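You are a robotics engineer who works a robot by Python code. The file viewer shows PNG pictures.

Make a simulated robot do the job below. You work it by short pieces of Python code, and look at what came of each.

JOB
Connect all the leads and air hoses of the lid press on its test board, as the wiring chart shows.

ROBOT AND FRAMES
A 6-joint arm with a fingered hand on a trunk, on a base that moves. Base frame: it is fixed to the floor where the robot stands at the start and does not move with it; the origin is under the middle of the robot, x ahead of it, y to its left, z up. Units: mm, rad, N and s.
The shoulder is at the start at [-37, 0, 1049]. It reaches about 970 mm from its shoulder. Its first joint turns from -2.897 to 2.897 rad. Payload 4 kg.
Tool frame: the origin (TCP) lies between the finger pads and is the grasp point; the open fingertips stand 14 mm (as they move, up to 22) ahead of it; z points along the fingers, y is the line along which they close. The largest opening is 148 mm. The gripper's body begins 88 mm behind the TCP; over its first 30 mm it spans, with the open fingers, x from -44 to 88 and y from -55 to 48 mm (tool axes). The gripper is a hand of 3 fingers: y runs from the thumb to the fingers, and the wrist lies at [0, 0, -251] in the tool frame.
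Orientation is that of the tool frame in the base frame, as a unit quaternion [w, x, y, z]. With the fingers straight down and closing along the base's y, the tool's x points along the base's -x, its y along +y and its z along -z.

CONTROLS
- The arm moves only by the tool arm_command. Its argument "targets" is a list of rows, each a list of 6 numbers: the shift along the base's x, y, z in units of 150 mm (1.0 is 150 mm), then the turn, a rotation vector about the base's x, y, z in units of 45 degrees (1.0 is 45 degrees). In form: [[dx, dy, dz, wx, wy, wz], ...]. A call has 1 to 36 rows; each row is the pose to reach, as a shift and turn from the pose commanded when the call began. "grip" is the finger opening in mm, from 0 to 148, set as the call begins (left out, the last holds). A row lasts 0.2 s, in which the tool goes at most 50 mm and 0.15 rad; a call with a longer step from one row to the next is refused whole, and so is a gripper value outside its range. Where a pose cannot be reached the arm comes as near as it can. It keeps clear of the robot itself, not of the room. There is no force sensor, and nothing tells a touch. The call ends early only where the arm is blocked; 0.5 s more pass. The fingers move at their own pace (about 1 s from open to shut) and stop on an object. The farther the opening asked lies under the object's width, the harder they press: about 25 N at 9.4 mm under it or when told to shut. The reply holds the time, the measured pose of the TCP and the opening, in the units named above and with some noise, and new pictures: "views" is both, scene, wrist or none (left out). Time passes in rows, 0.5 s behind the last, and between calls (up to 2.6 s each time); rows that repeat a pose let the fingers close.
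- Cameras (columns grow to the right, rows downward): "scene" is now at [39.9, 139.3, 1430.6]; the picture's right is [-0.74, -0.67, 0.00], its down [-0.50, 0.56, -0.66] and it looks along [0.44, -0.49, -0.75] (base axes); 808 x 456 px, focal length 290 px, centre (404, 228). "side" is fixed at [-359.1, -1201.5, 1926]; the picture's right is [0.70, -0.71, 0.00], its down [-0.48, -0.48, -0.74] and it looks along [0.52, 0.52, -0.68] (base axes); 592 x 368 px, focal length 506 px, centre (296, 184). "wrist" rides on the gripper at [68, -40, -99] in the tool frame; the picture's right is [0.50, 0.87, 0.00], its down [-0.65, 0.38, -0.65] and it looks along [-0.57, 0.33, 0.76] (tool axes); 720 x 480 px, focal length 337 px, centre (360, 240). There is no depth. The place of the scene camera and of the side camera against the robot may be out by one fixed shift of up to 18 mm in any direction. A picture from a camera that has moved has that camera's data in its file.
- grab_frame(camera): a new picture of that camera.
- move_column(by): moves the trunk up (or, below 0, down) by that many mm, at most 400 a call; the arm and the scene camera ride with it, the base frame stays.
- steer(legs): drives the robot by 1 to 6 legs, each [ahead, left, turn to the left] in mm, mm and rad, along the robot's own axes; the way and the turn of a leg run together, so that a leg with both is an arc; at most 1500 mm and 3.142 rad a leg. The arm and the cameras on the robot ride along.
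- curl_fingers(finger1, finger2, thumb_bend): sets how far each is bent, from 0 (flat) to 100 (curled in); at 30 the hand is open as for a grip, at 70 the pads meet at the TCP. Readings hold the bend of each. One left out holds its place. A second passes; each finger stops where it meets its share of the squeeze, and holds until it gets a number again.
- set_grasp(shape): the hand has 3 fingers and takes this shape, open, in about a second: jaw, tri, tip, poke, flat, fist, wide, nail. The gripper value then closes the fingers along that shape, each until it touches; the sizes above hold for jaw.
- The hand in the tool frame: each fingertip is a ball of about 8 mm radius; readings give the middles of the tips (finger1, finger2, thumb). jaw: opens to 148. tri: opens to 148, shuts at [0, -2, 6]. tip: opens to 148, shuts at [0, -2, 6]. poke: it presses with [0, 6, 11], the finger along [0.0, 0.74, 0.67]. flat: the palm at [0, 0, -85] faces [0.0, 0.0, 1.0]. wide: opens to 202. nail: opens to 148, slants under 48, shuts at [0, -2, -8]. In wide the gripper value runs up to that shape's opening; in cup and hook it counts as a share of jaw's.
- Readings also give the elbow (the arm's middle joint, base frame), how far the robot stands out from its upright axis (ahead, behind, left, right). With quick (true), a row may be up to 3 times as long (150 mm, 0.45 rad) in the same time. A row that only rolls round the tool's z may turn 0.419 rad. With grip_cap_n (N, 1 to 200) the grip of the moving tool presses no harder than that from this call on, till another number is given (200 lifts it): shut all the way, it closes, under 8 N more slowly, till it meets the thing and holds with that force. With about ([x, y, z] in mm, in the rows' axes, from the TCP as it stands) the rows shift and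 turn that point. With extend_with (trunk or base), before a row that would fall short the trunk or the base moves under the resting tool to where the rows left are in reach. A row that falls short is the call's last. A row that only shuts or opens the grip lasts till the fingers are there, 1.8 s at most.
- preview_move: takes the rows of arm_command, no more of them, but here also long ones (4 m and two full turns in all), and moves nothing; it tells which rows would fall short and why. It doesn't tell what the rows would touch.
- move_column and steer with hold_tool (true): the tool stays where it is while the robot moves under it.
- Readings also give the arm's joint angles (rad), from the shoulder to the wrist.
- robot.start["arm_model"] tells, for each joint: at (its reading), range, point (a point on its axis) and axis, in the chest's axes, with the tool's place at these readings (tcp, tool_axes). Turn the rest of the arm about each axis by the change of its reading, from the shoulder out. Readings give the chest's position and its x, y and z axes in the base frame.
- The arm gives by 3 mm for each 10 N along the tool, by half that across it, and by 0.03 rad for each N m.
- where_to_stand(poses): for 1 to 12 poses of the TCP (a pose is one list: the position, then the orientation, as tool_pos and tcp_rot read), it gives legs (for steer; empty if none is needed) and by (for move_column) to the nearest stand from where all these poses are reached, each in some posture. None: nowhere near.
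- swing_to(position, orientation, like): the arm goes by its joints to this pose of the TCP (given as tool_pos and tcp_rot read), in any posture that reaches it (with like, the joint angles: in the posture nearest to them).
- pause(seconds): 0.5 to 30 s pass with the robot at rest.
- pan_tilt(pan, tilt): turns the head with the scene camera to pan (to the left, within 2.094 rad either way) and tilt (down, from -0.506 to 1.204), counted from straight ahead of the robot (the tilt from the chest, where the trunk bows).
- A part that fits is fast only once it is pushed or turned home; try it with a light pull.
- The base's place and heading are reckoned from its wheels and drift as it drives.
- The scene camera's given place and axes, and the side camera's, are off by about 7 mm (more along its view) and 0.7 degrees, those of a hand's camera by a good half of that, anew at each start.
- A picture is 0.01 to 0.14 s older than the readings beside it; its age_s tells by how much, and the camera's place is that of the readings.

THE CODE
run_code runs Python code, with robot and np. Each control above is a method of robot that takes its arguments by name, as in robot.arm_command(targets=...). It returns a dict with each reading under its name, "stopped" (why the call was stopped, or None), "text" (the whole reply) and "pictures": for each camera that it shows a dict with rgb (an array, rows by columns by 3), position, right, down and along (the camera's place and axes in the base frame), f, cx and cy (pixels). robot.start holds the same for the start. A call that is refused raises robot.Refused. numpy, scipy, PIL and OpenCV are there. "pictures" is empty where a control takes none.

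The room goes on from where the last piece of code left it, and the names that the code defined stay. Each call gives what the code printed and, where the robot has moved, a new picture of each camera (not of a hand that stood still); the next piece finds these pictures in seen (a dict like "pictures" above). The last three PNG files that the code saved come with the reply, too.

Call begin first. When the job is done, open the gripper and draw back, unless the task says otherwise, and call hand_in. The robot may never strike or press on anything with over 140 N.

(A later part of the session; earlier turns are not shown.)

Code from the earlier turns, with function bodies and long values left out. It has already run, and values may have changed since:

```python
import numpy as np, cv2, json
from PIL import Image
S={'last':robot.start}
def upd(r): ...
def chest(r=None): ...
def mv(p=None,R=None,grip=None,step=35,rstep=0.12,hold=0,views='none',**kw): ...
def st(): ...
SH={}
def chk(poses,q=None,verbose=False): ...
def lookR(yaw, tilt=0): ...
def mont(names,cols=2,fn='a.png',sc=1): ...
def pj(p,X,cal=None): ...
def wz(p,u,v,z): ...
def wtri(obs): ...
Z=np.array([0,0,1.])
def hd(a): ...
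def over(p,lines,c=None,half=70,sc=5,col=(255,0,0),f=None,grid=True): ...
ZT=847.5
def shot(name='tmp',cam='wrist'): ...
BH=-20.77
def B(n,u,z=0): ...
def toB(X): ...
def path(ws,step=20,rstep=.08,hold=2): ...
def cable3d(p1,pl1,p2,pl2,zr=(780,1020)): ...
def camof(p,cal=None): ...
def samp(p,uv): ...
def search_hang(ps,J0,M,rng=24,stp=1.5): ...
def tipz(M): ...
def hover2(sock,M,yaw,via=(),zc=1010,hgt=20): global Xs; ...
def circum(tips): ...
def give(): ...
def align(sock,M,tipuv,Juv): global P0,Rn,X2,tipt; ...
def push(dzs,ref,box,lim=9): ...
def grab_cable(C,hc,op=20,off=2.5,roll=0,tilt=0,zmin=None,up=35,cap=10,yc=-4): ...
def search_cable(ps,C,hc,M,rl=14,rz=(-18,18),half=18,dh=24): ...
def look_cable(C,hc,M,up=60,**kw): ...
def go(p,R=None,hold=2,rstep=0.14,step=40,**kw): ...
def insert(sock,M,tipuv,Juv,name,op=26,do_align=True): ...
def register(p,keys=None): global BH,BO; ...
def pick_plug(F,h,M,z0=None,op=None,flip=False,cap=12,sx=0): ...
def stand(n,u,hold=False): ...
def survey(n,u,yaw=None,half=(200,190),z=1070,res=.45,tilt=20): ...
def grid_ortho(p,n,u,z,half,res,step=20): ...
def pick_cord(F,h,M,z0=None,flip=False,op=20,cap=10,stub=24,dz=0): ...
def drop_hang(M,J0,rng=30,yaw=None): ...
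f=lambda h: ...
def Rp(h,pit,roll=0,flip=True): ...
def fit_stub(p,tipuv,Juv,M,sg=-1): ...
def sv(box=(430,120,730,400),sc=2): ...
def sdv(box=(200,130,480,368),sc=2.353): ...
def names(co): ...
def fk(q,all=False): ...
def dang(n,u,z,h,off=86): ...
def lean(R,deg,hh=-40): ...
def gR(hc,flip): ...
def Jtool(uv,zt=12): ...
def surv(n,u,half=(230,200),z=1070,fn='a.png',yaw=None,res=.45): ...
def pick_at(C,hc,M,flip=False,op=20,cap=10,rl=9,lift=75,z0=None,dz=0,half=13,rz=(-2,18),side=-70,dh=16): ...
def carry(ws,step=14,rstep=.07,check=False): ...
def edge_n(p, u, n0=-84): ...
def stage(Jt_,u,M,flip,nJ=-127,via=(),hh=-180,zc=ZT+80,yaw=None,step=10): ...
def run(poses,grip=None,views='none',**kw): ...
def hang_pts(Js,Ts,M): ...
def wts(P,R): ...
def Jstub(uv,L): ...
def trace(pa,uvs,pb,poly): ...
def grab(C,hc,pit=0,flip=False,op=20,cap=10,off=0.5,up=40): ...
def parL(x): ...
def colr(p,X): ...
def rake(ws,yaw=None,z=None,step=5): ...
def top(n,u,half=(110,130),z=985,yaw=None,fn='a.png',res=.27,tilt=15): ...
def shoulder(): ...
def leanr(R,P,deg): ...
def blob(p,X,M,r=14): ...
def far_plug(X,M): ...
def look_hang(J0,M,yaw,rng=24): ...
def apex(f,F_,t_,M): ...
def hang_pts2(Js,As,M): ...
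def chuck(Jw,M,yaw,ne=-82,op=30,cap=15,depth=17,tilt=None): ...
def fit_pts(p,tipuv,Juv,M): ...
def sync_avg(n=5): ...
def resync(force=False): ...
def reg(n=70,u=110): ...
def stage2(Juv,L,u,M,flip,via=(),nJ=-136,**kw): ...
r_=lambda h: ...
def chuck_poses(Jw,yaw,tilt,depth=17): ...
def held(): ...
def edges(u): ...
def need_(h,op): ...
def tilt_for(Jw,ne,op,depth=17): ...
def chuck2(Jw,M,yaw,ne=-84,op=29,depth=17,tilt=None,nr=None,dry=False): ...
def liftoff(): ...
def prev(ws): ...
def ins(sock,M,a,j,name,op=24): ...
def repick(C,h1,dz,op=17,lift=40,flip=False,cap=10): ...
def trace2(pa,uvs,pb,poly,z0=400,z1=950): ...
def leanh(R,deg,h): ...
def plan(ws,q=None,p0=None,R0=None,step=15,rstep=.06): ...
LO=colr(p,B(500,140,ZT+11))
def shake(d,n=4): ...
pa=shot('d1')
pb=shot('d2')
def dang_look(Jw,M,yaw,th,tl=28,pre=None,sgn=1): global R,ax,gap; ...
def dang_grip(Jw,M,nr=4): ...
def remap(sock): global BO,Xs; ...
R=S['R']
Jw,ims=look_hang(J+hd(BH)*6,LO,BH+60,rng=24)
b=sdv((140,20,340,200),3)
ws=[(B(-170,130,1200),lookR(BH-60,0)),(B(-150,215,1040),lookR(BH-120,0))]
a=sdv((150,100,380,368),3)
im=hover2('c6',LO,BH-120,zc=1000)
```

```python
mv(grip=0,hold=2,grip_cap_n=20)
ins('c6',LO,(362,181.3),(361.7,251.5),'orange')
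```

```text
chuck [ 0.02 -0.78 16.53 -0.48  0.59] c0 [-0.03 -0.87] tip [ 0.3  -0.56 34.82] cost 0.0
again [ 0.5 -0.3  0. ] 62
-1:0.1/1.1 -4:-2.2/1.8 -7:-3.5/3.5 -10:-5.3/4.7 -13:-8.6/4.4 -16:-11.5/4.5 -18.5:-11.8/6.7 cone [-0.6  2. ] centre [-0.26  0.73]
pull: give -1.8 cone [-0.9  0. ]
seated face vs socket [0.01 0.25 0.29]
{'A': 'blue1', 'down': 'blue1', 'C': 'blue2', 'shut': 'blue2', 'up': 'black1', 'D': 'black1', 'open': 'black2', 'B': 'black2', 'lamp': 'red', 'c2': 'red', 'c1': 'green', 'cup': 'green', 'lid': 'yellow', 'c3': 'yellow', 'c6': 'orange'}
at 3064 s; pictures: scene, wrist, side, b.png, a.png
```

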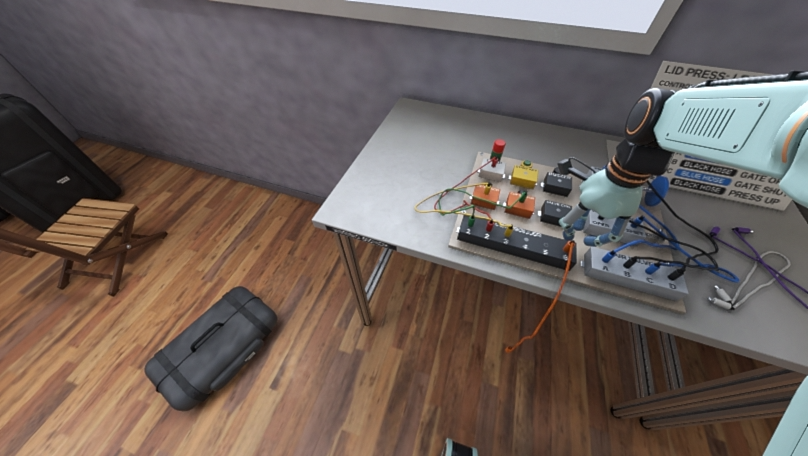

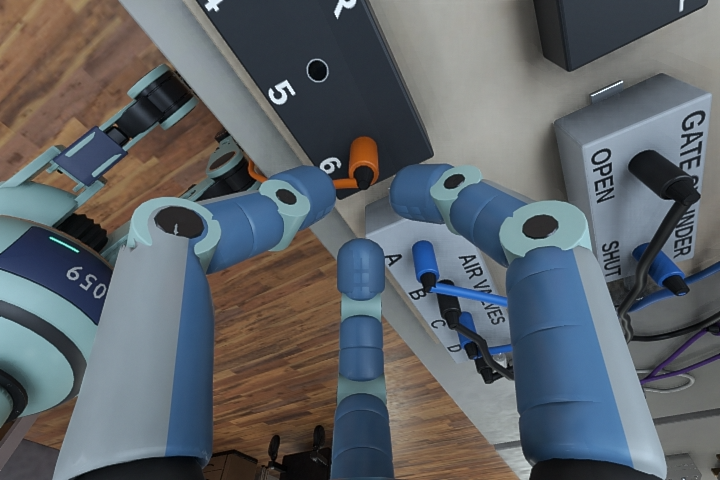

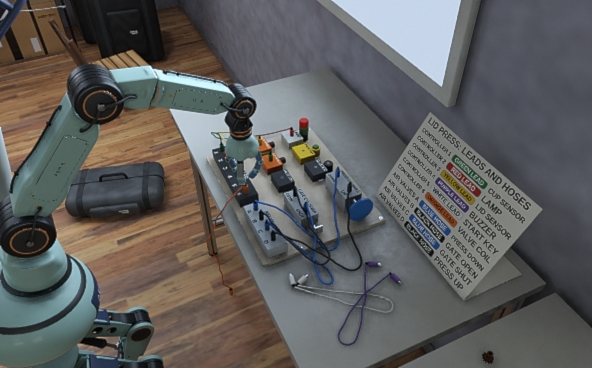

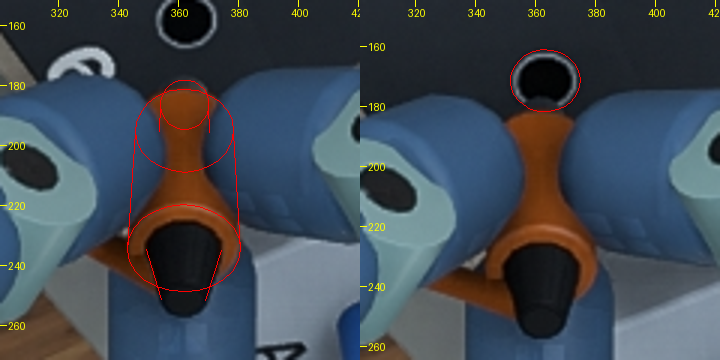

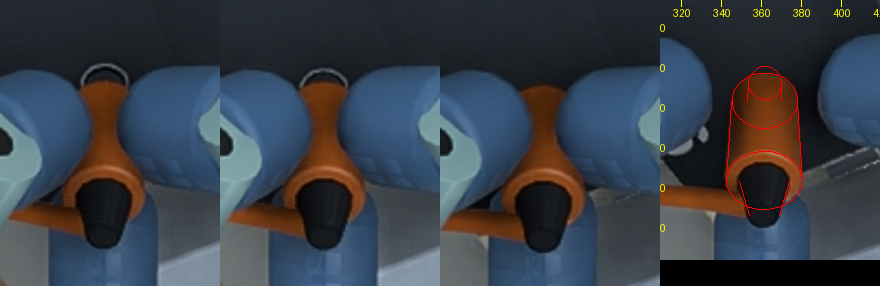

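```python
def dang_survey(u,z=560):
    global pa,pb
    go(B(-270,u-130,800),lookR(BH-22,0),grip=130,hold=5); upd(robot.pause(seconds=4)); sync_avg(3); pa=shot('d1')
    go(B(-265,u+130,780),lookR(BH+28,0),hold=5); resync(); pb=shot('d2')
    Xg=B(-100,u,z+90); mont([over(pa,[],c=tuple(pj(pa,Xg)),half=120,sc=3),over(pb,[],c=tuple(pj(pb,Xg)),half=120,sc=3)])
mv(S['p']+Z*30,step=15); go(B(-150,150,1010),lookR(BH-30,0)); stand(-595,272); sync_avg(2); dang_survey(215,500)
```

```text
stand [-592.79  270.68    0.  ] -0.387
sync [ 0.2  0.1 -0.2] [ 0.  0. -0.]
sync [-2.    1.34  0.2 ] [ 0.04  0.25 -0.11]
at 3080 s; pictures: scene, wrist, side, a.png
```

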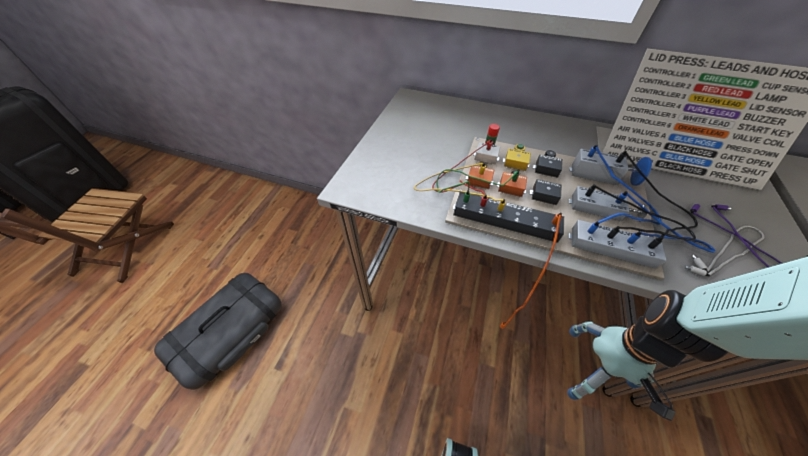

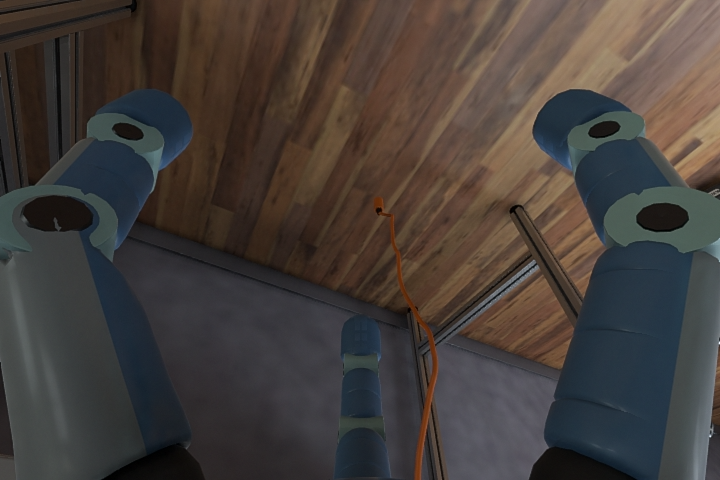

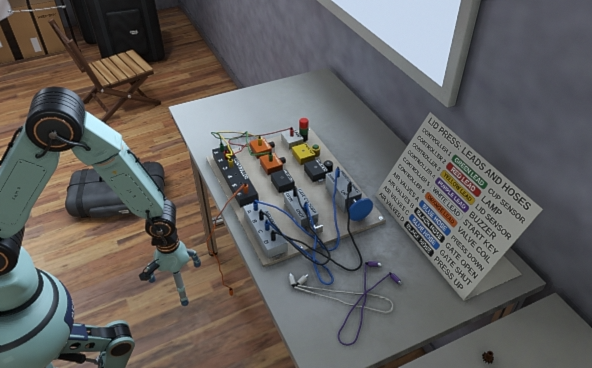

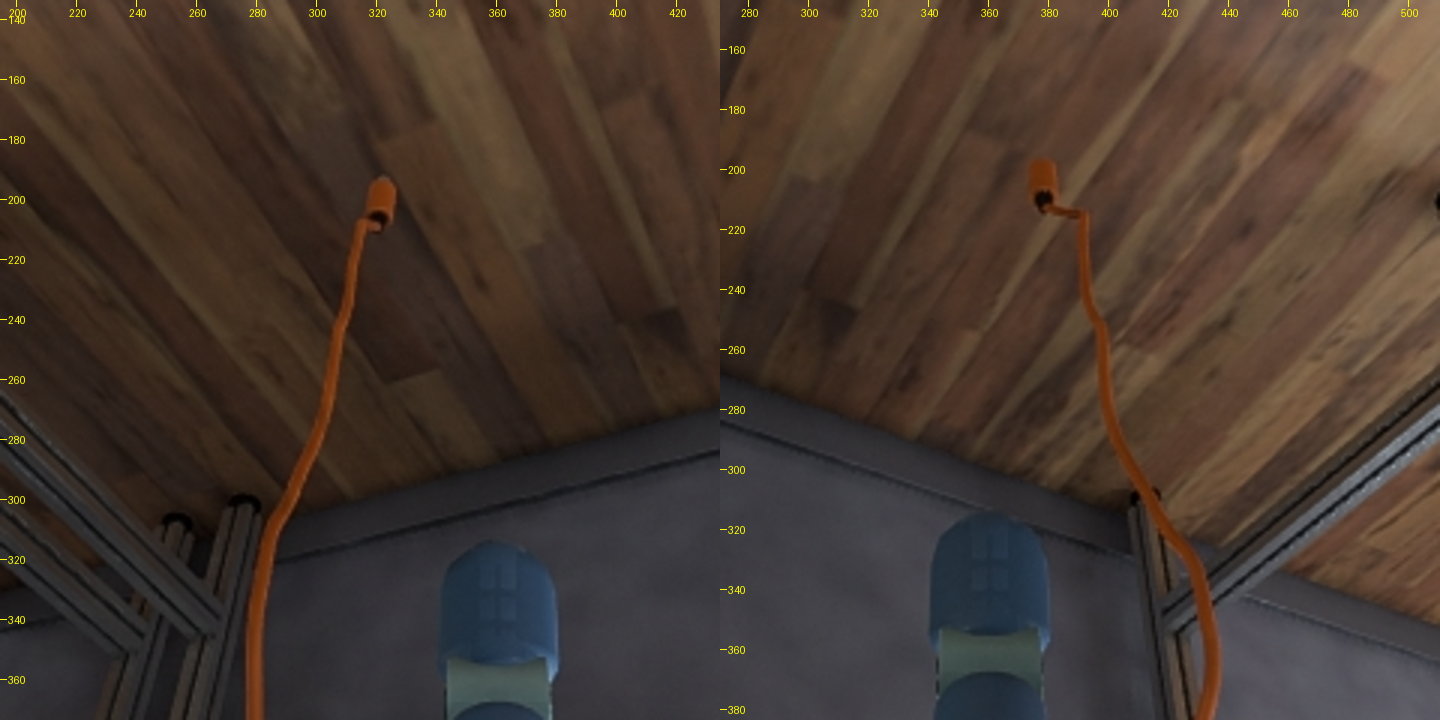

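```python
Jw,e=wtri([(pa,320.3,208.5),(pb,378.5,212.5)]); print('J',toB(Jw),e)
cord=trace2(pa,[(315,208),(311,232),(306,252),(302,272),(294,292),(284,314),(279,345)],pb,[(378.5,212.5),(391.5,215.5),(392,240),(397,252),(400,280),(410,305),(428,332),(434,360),(432,385)])
def dang_opts(opts,sgn=1):
  for yw,th,tl in opts:
    R=leanh(lookR(BH+yw,0),tl,BH+th); ax=R[:,2]; G=Jw-Z*18-ax*7.5; gap=R@np.array([-.866,-.5,0] if sgn>0 else [0,1,0])
    ws=[(G-gap*120-hd(BH)*90+Z*200,lookR(BH+yw,0)),(G-ax*70-gap*45,R),(G,R)]
    c=chk(plan(ws)); t_,Rt,pts,axs=fk(c[2],True); cc,C_=chest(); T=np.array([R.T@(x-G) for x in cord])
    print(yw,th,'%.2f %.2f'%c[:2],c[2].round(2),'wrist',toB(cc+C_@pts[5]).round(),'cord r/ang/z',[(int(np.hypot(*t[:2])),int(np.degrees(np.arctan2(t[1],t[0]))%360),int(t[2])) for t in T[:5]])
dang_opts([(-15,105,27),(-30,95,30),(0,120,30)]); dang_opts([(15,-105,27),(30,-95,30),(0,-120,30)],-1)
```

```text
J [-92.84 222.51 479.42] [[0.3, 1.0], [0.4, -1.0]]
(315, 208) [-116.04  216.91  509.  ] 1.9
(311, 232) [-112.54  219.24  557.  ] 0.1
(306, 252) [-117.26  218.24  600.5 ] 0.0
(302, 272) [-117.89  218.47  634.  ] 0.1
(294, 292) [-126.35  217.93  670.  ] 0.2
(284, 314) [-141.01  213.53  709.  ] 0.4
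(279, 345) [-139.09  213.6   739.5 ] 0.4
-15 105 0.30 0.18 [-0.29  1.43  0.    1.17 -1.    0.63  0.39] wrist [-123.  109.  692.] cord r/ang/z [(23, 271, -40), (40, 236, -81), (58, 232, -121), (72, 228, -150), (88, 230, -184)]
-30 95 0.31 0.15 [-0.31  1.49  0.    1.03 -0.86  0.79  0.49] wrist [-104.   94.  685.] cord r/ang/z [(28, 257, -37), (47, 228, -77), (68, 225, -116), (84, 221, -145), (103, 223, -176)]
0 120 0.30 0.34 [-0.31  1.4   0.    1.3  -1.38  0.57  0.54] wrist [-157.  111.  685.] cord r/ang/z [(19, 271, -41), (39, 232, -81), (58, 228, -120), (75, 225, -149), (90, 227, -183)]
15 -105 0.32 0.35 [ 0.1   1.39  0.    1.27  1.17  0.53 -2.52] wrist [-123.  336.  692.] cord r/ang/z [(31, 41, -35), (46, 64, -78), (65, 68, -117), (80, 71, -147), (96, 69, -180)]
30 -95 0.32 0.25 [ 0.12  1.44  0.    1.15  1.    0.66 -2.6 ] wrist [-104.  351.  685.] cord r/ang/z [(35, 53, -31), (53, 72, -74), (75, 75, -111), (91, 78, -141), (110, 77, -172)]
0 -120 0.09 0.86 [ 0.1   1.37  0.    1.4   1.63  0.5  -2.74] wrist [-157.  334.  685.] cord r/ang/z [(29, 38, -37), (45, 65, -78), (66, 69, -117), (81, 73, -146), (98, 71, -179)]
at 3080 s; pictures: none, as the robot has not moved
```

```python
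dang_opts([(-40,100,30),(-50,95,30),(-45,90,28)])
Jw=dang_look(Jw,LO,BH-45,BH+98,tl=30,pre=[(B(-260,110,740),lookR(BH-45,0))])
```

```text
-40 100 0.31 0.17 [-0.31  1.47  0.    1.09 -0.95  0.73  0.76] wrist [-115.   95.  685.] cord r/ang/z [(26, 244, -38), (46, 214, -78), (66, 210, -117), (82, 206, -146), (100, 208, -178)]
-50 95 0.31 0.15 [-0.31  1.49  0.    1.03 -0.86  0.79  0.84] wrist [-104.   94.  685.] cord r/ang/z [(28, 237, -37), (47, 208, -77), (68, 205, -116), (84, 201, -145), (103, 203, -176)]
-45 90 0.31 0.13 [-0.29  1.49  0.    0.99 -0.77  0.8   0.65] wrist [-93. 101. 690.] cord r/ang/z [(29, 248, -37), (46, 220, -78), (66, 216, -117), (81, 212, -146), (99, 214, -178)]
every row is in reach
fingertips at the last pose, as now bent (base frame): [[246.0, -257.0, 429.0], [237.0, -366.0, 491.0], [134.0, -299.0, 467.0]]
sync [ 2.51 -0.58 -0.72] [-0.04  0.1   0.25]
J [ 205.59 -307.77  479.69] B [-90.72 222.9  479.69] lean [-0.43 -0.25] score [np.float32(18.8), np.float32(12.5)]
at 3092 s; pictures: scene, wrist, side, a.png
```

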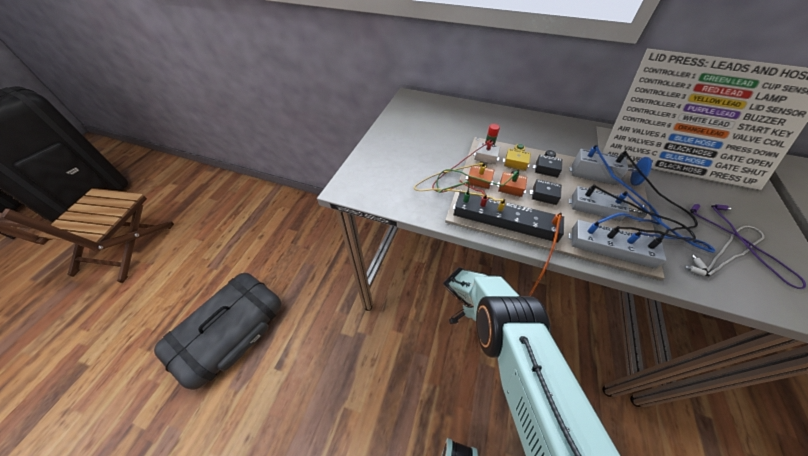

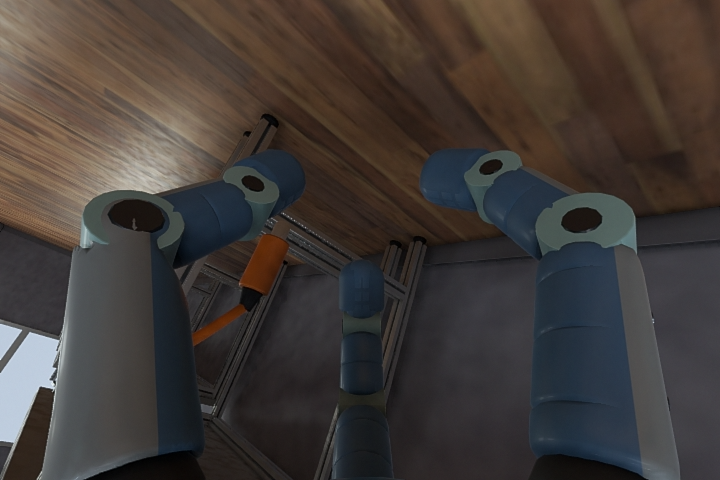

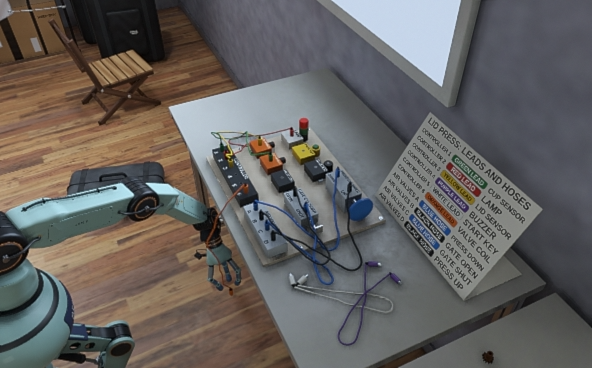

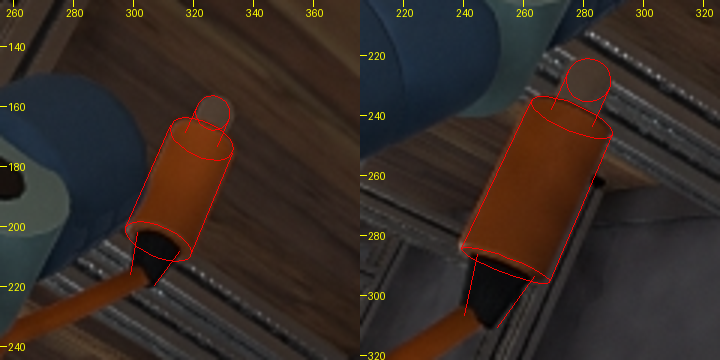

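```python
dang_grip(Jw,LO,6)
```

```text
barrel centre in tool [ 1.18 -0.73  4.04]
[[9.5, 7.2, 3.9], [-11.6, 6.2, 5.0], [0.3, -12.8, 5.4]] [-0.73 -0.21]
[[9.7, 6.0, 3.8], [-9.9, 5.8, 4.2], [0.2, -13.4, 4.7]]
at 3120 s; pictures: scene, wrist, side, a.png
```

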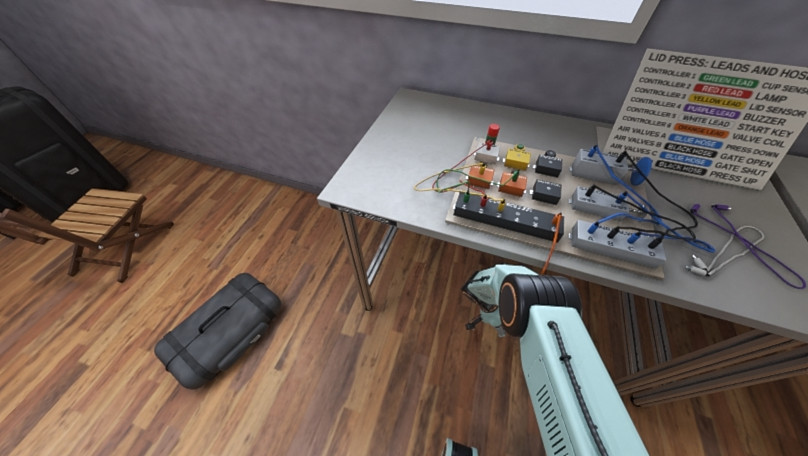

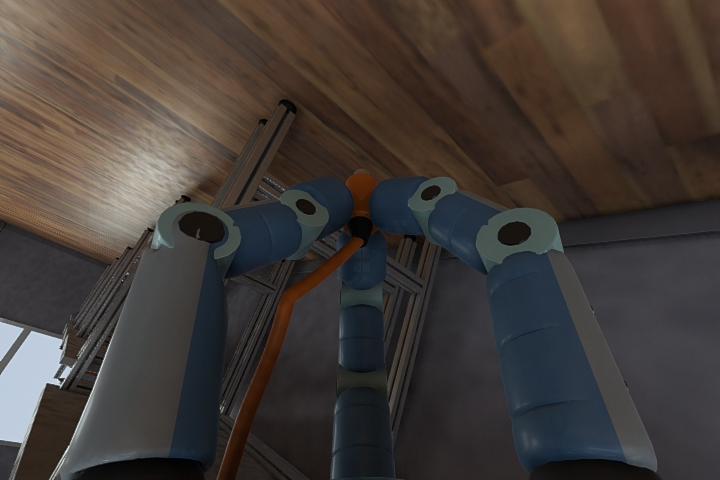

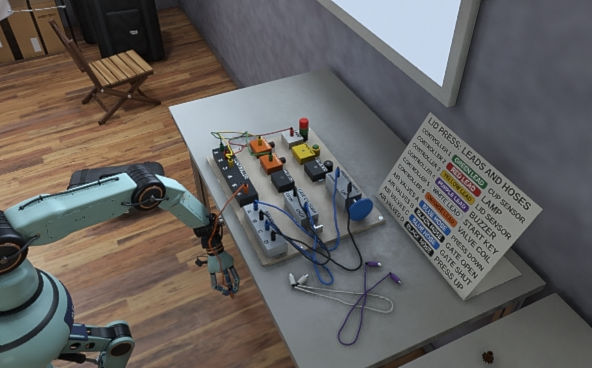

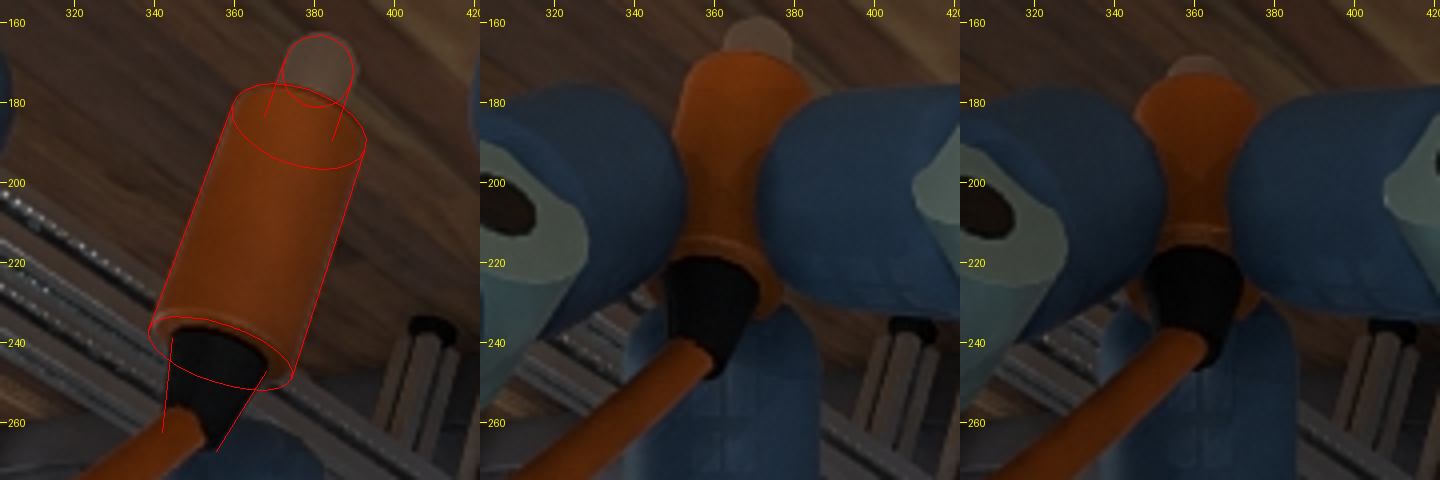

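```python
mv(grip=22,hold=4); mv(S['p']-Z*5.5,step=2,hold=3); ims=[over(shot(),[],c=(362,215),half=60,sc=4)]
for g in (18,15,0): mv(grip=g,hold=4,grip_cap_n=15)
ims.append(over(shot(),[],c=(362,215),half=60,sc=4))
for k in range(5): mv(grip=14,hold=2); mv(grip=0,hold=4,grip_cap_n=22)
ims.append(over(shot('ch0'),[],c=(362,215),half=60,sc=4)); print(S['last']['fingertips']); mont(ims,3)
```

```text
[[9.6, 6.0, 4.1], [-9.8, 6.7, 3.7], [0.1, -10.3, 4.4]]
at 3141 s; pictures: scene, wrist, side, a.png
```

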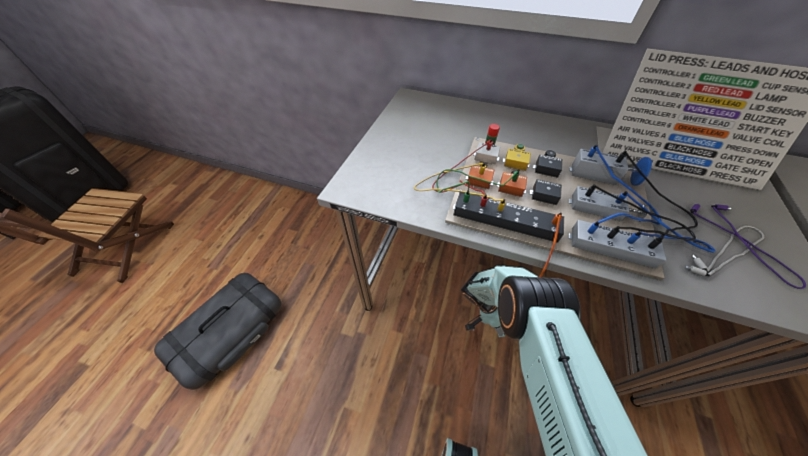

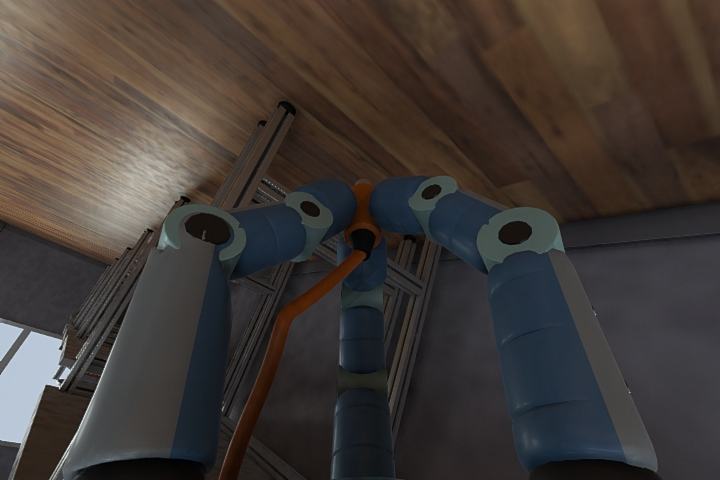

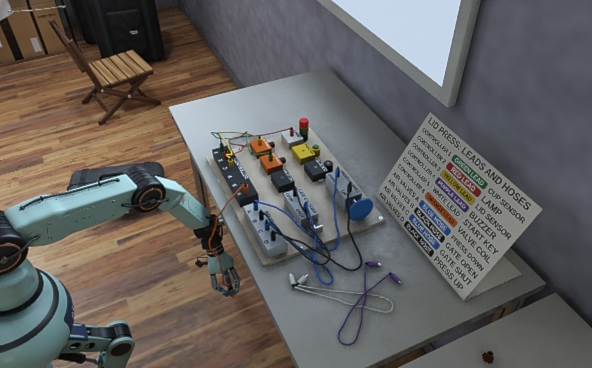

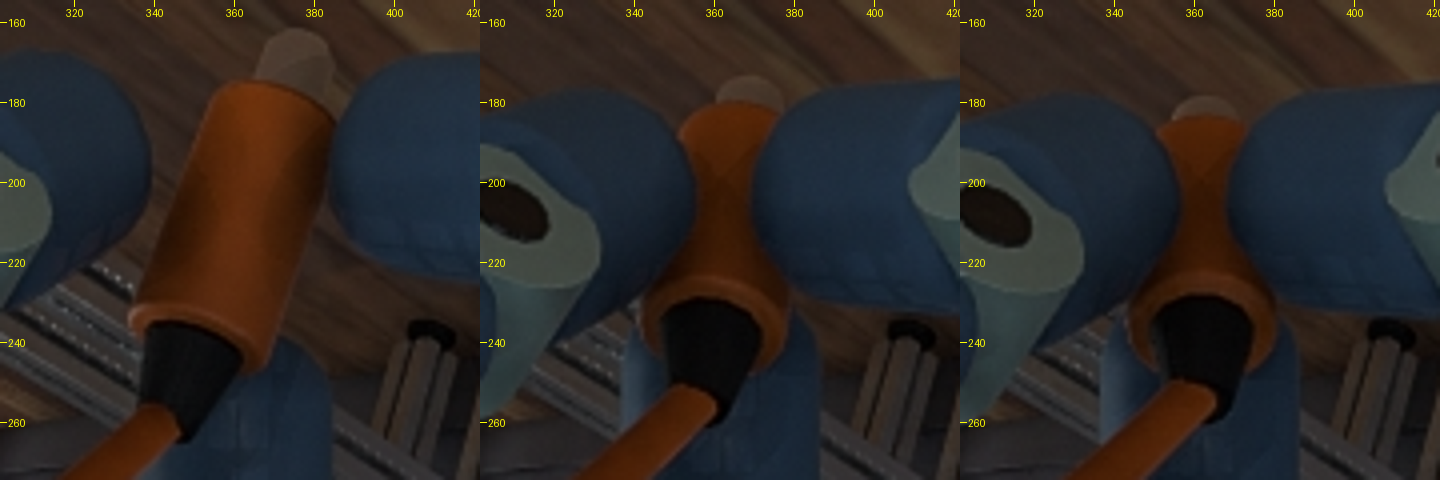

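```python
ws=[(B(-170,190,520),R),(B(-220,120,680),leanh(lookR(BH-40,0),20,BH+100)),(B(-215,100,900),leanh(lookR(BH-35,0),5,BH+100)),(B(-160,130,1150),lookR(BH-30,0)),(B(-115,190,1255),lookR(BH-30,0))]
prev(ws); run(path(ws,step=13,rstep=.05,hold=3)); print(S['last']['fingertips']); a=sdv((170,60,400,300),3)
stand(-420,250,hold=True); sync_avg(3)
run(path([(B(-30,250,1290),lookR(BH-30,0))],step=10,hold=4)); b=sdv((170,60,400,300),3); mont([a,b])
```

```text
every row is in reach
fingertips at the last pose, as now bent (base frame): [[199.0, -258.0, 1251.0], [202.0, -278.0, 1251.0], [184.0, -271.0, 1251.0]]
[[9.8, 5.1, 3.8], [-9.8, 6.7, 3.7], [0.1, -10.3, 4.4]]
stand [-423.2  252.5    0. ] -0.395
sync [ 0.3  -0.27  0.  ] [-0.  0.  0.]
at 3166 s; pictures: scene, wrist, side, a.png
```

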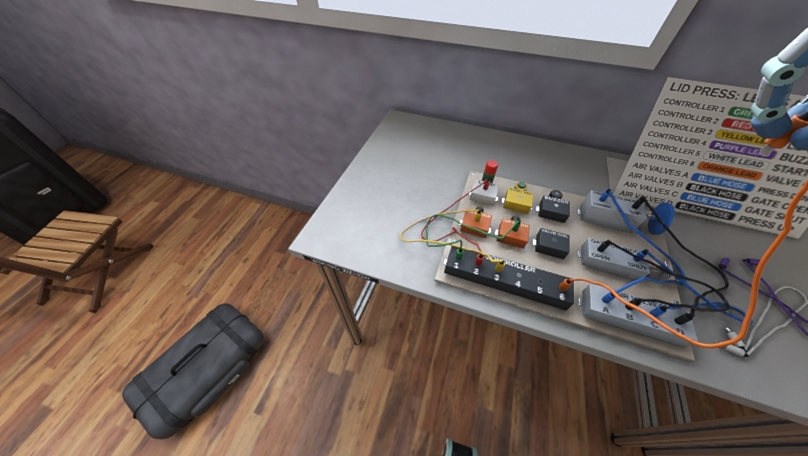

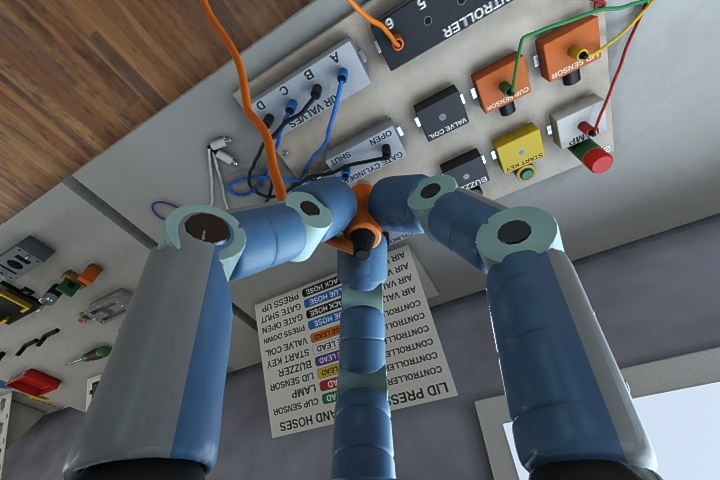

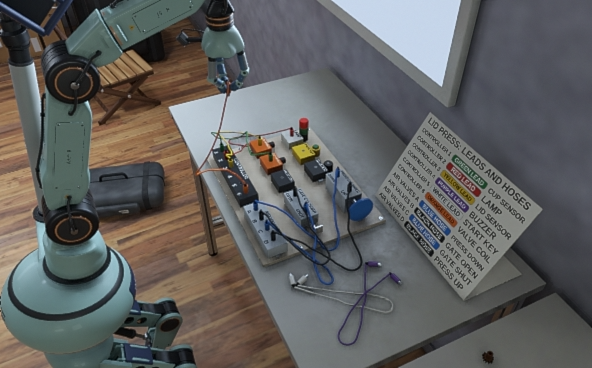

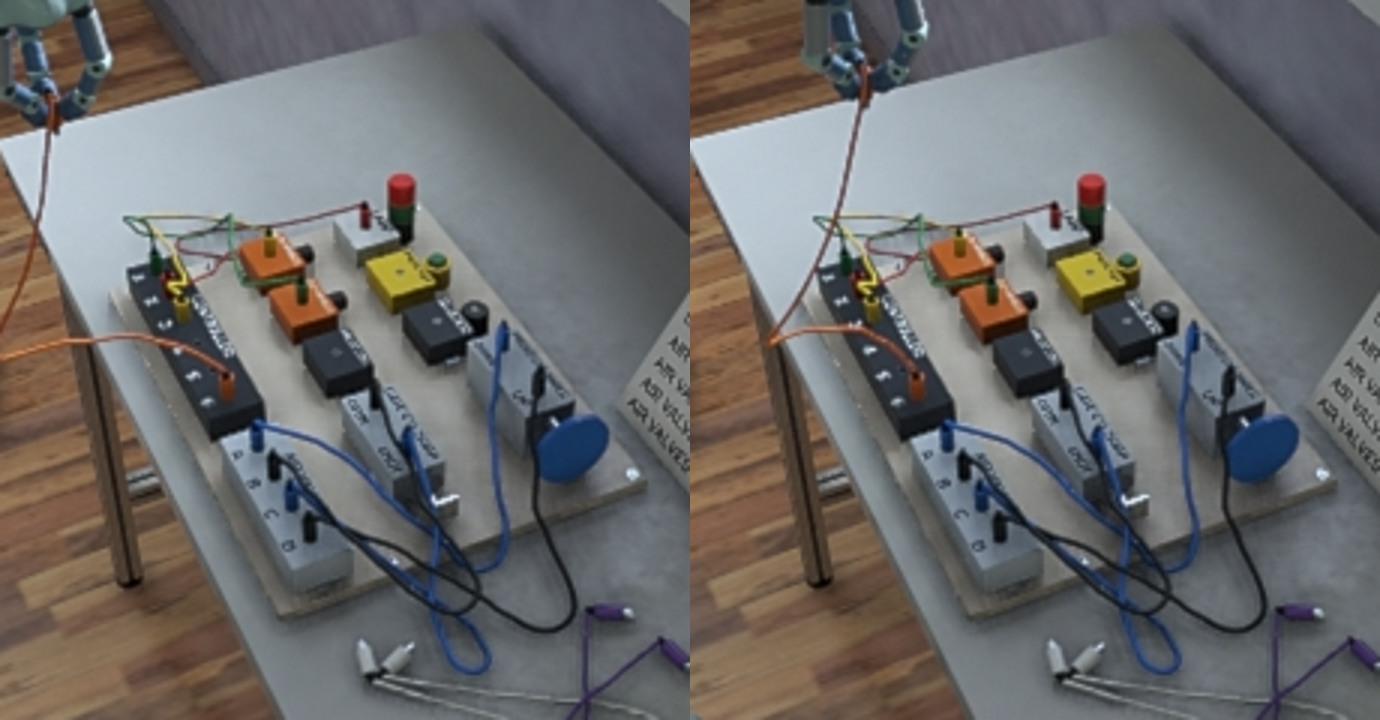

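```python
run(path([(B(60,380,1240),lookR(BH-15,0)),(B(150,380,1150),lookR(BH-5,0))],step=12,hold=3)); a=sdv((170,60,400,300),3)
run(path([(B(140,280,1060),lookR(BH-15,0))],step=10,hold=3)); b=sdv((170,60,400,300),3); mont([a,b],2,'b.png')
im=hover2('coil',LO,BH-25,zc=1020); Image.fromarray(im).save('a.png')
```

```text
t 3177.9 pos [ 416.3 -362.4  944.7] err [ 0.14  0.35 -1.1 ] rerr [0.23 0.11 0.28] g 14.6 q [-0.112, 0.492, 0.0, 1.367, -0.019, 1.108, -0.515]
[[9.8, 5.1, 3.8], [-9.8, 6.7, 3.7], [0.1, -10.3, 4.4]]
socket vs map [-0.1 -0.5  0. ] 71
at 3178 s; pictures: scene, wrist, side, b.png, a.png
```

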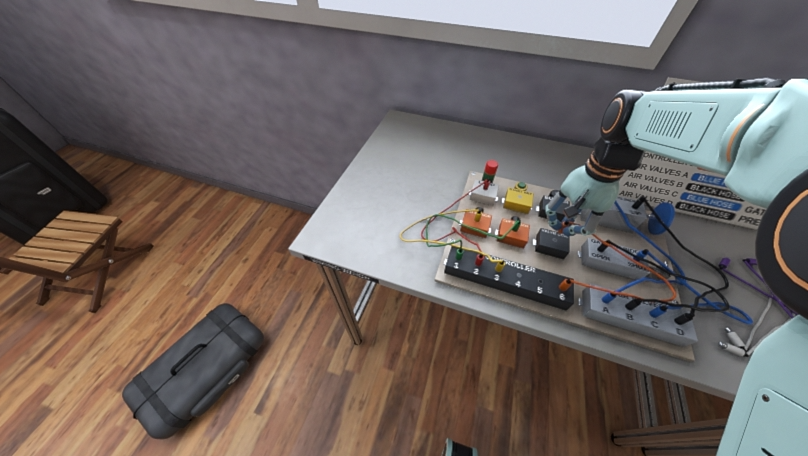

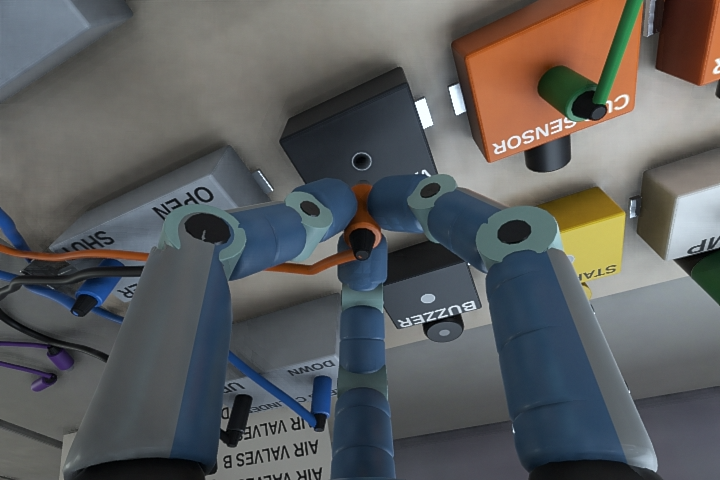

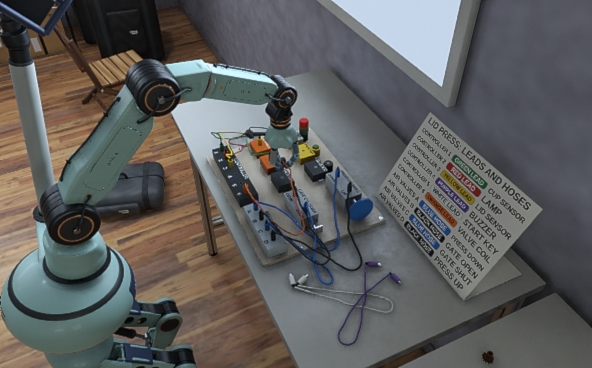

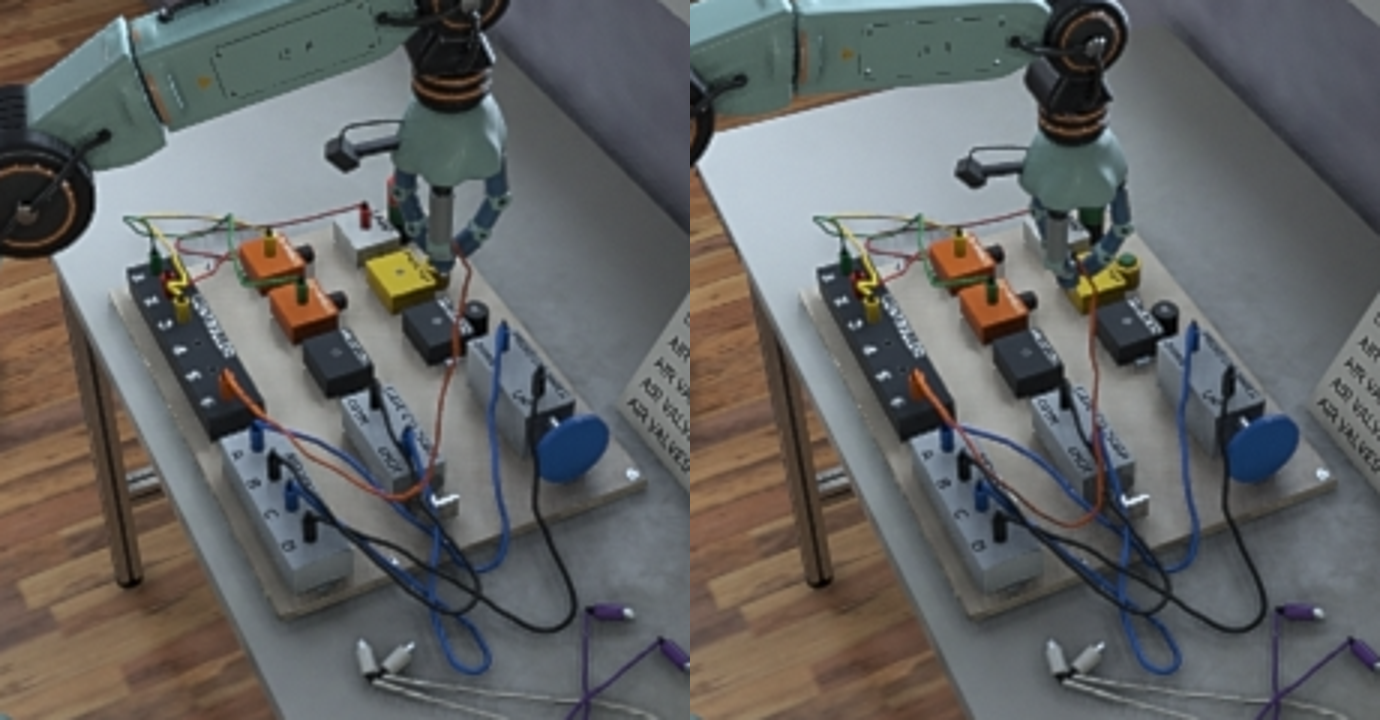

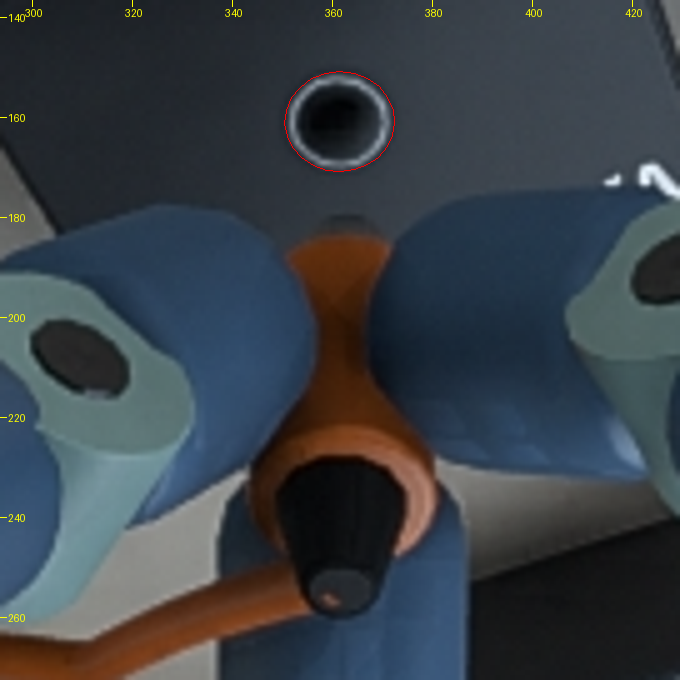

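```python
ins('coil',LO,(362.4,183.3),(361.5,254.5),'orange')
```

```text
chuck [-0.92 -0.12 16.52 -0.36  1.57] c0 [-0.43  0.78] tip [-0.18  0.05 34.81] cost 0.6
again [-0.5  0.3  0. ] 61
-1:0.2/1.2 -4:-2.3/1.7 -7:-4.3/2.7 -10:-5.7/4.3 -13:-7.5/5.5 -16:-11.6/4.4 -18.5:-13.1/5.4 -21:-13.5/7.5 cone [0.1 2.9] centre [-0.43  0.78]
pull: give -1.0 cone [ 0.2 -0. ]
seated face vs socket [-0.14 -0.02 -1.29]
{'A': 'blue1', 'down': 'blue1', 'C': 'blue2', 'shut': 'blue2', 'up': 'black1', 'D': 'black1', 'open': 'black2', 'B': 'black2', 'lamp': 'red', 'c2': 'red', 'c1': 'green', 'cup': 'green', 'lid': 'yellow', 'c3': 'yellow', 'c6': 'orange', 'coil': 'orange'}
at 3197 s; pictures: scene, wrist, side, b.png, a.png
```

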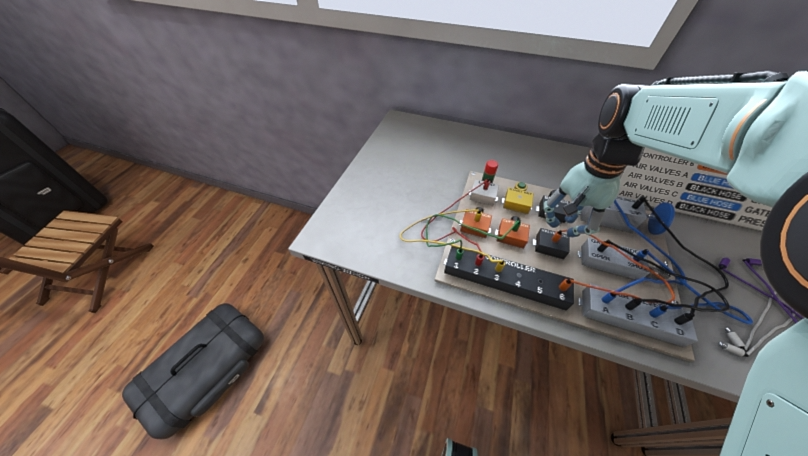

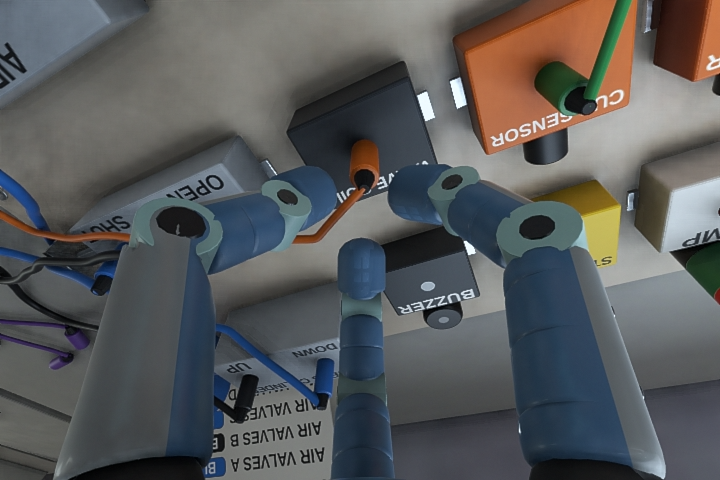

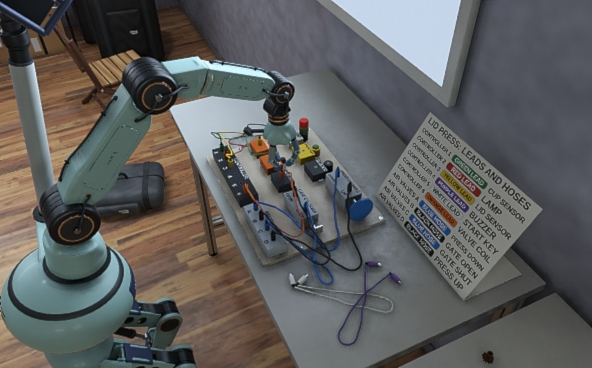

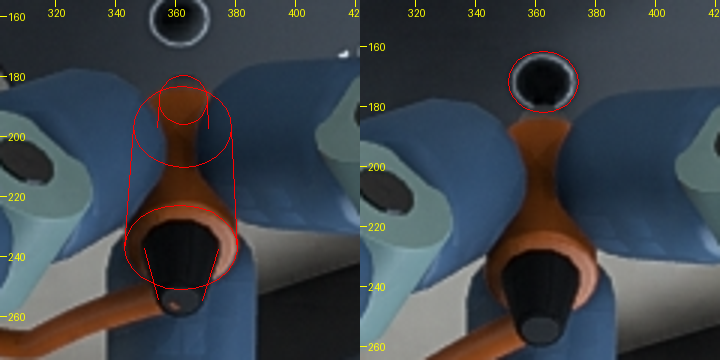

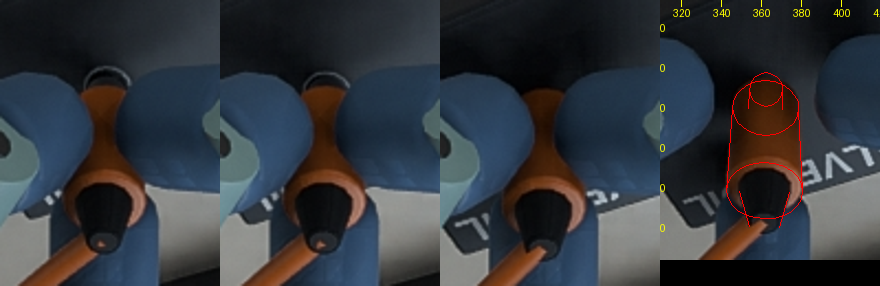

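```python
mv(np.r_[S['p'][:2],1080],step=12); stand(-340,420); sync_avg(3); upd(robot.pan_tilt(pan=-0.35,tilt=0.95))
surv(110,640,half=(190,190),res=.38)
```

```text
stand [-339.21  419.6     0.  ] -0.389
sync [ 0.1 -0.1  0. ] [-0.  0.  0.]
t 3208.8 pos [ 213.4 -759.1 1070.3] err [ 0.36 -0.71  0.3 ] rerr [ 0.15  0.04 -0.12] g 147.6 q [0.419, 0.428, 0.0, 1.176, -0.072, 1.691, -1.484]
at 3209 s; pictures: scene, wrist, side, a.png
```

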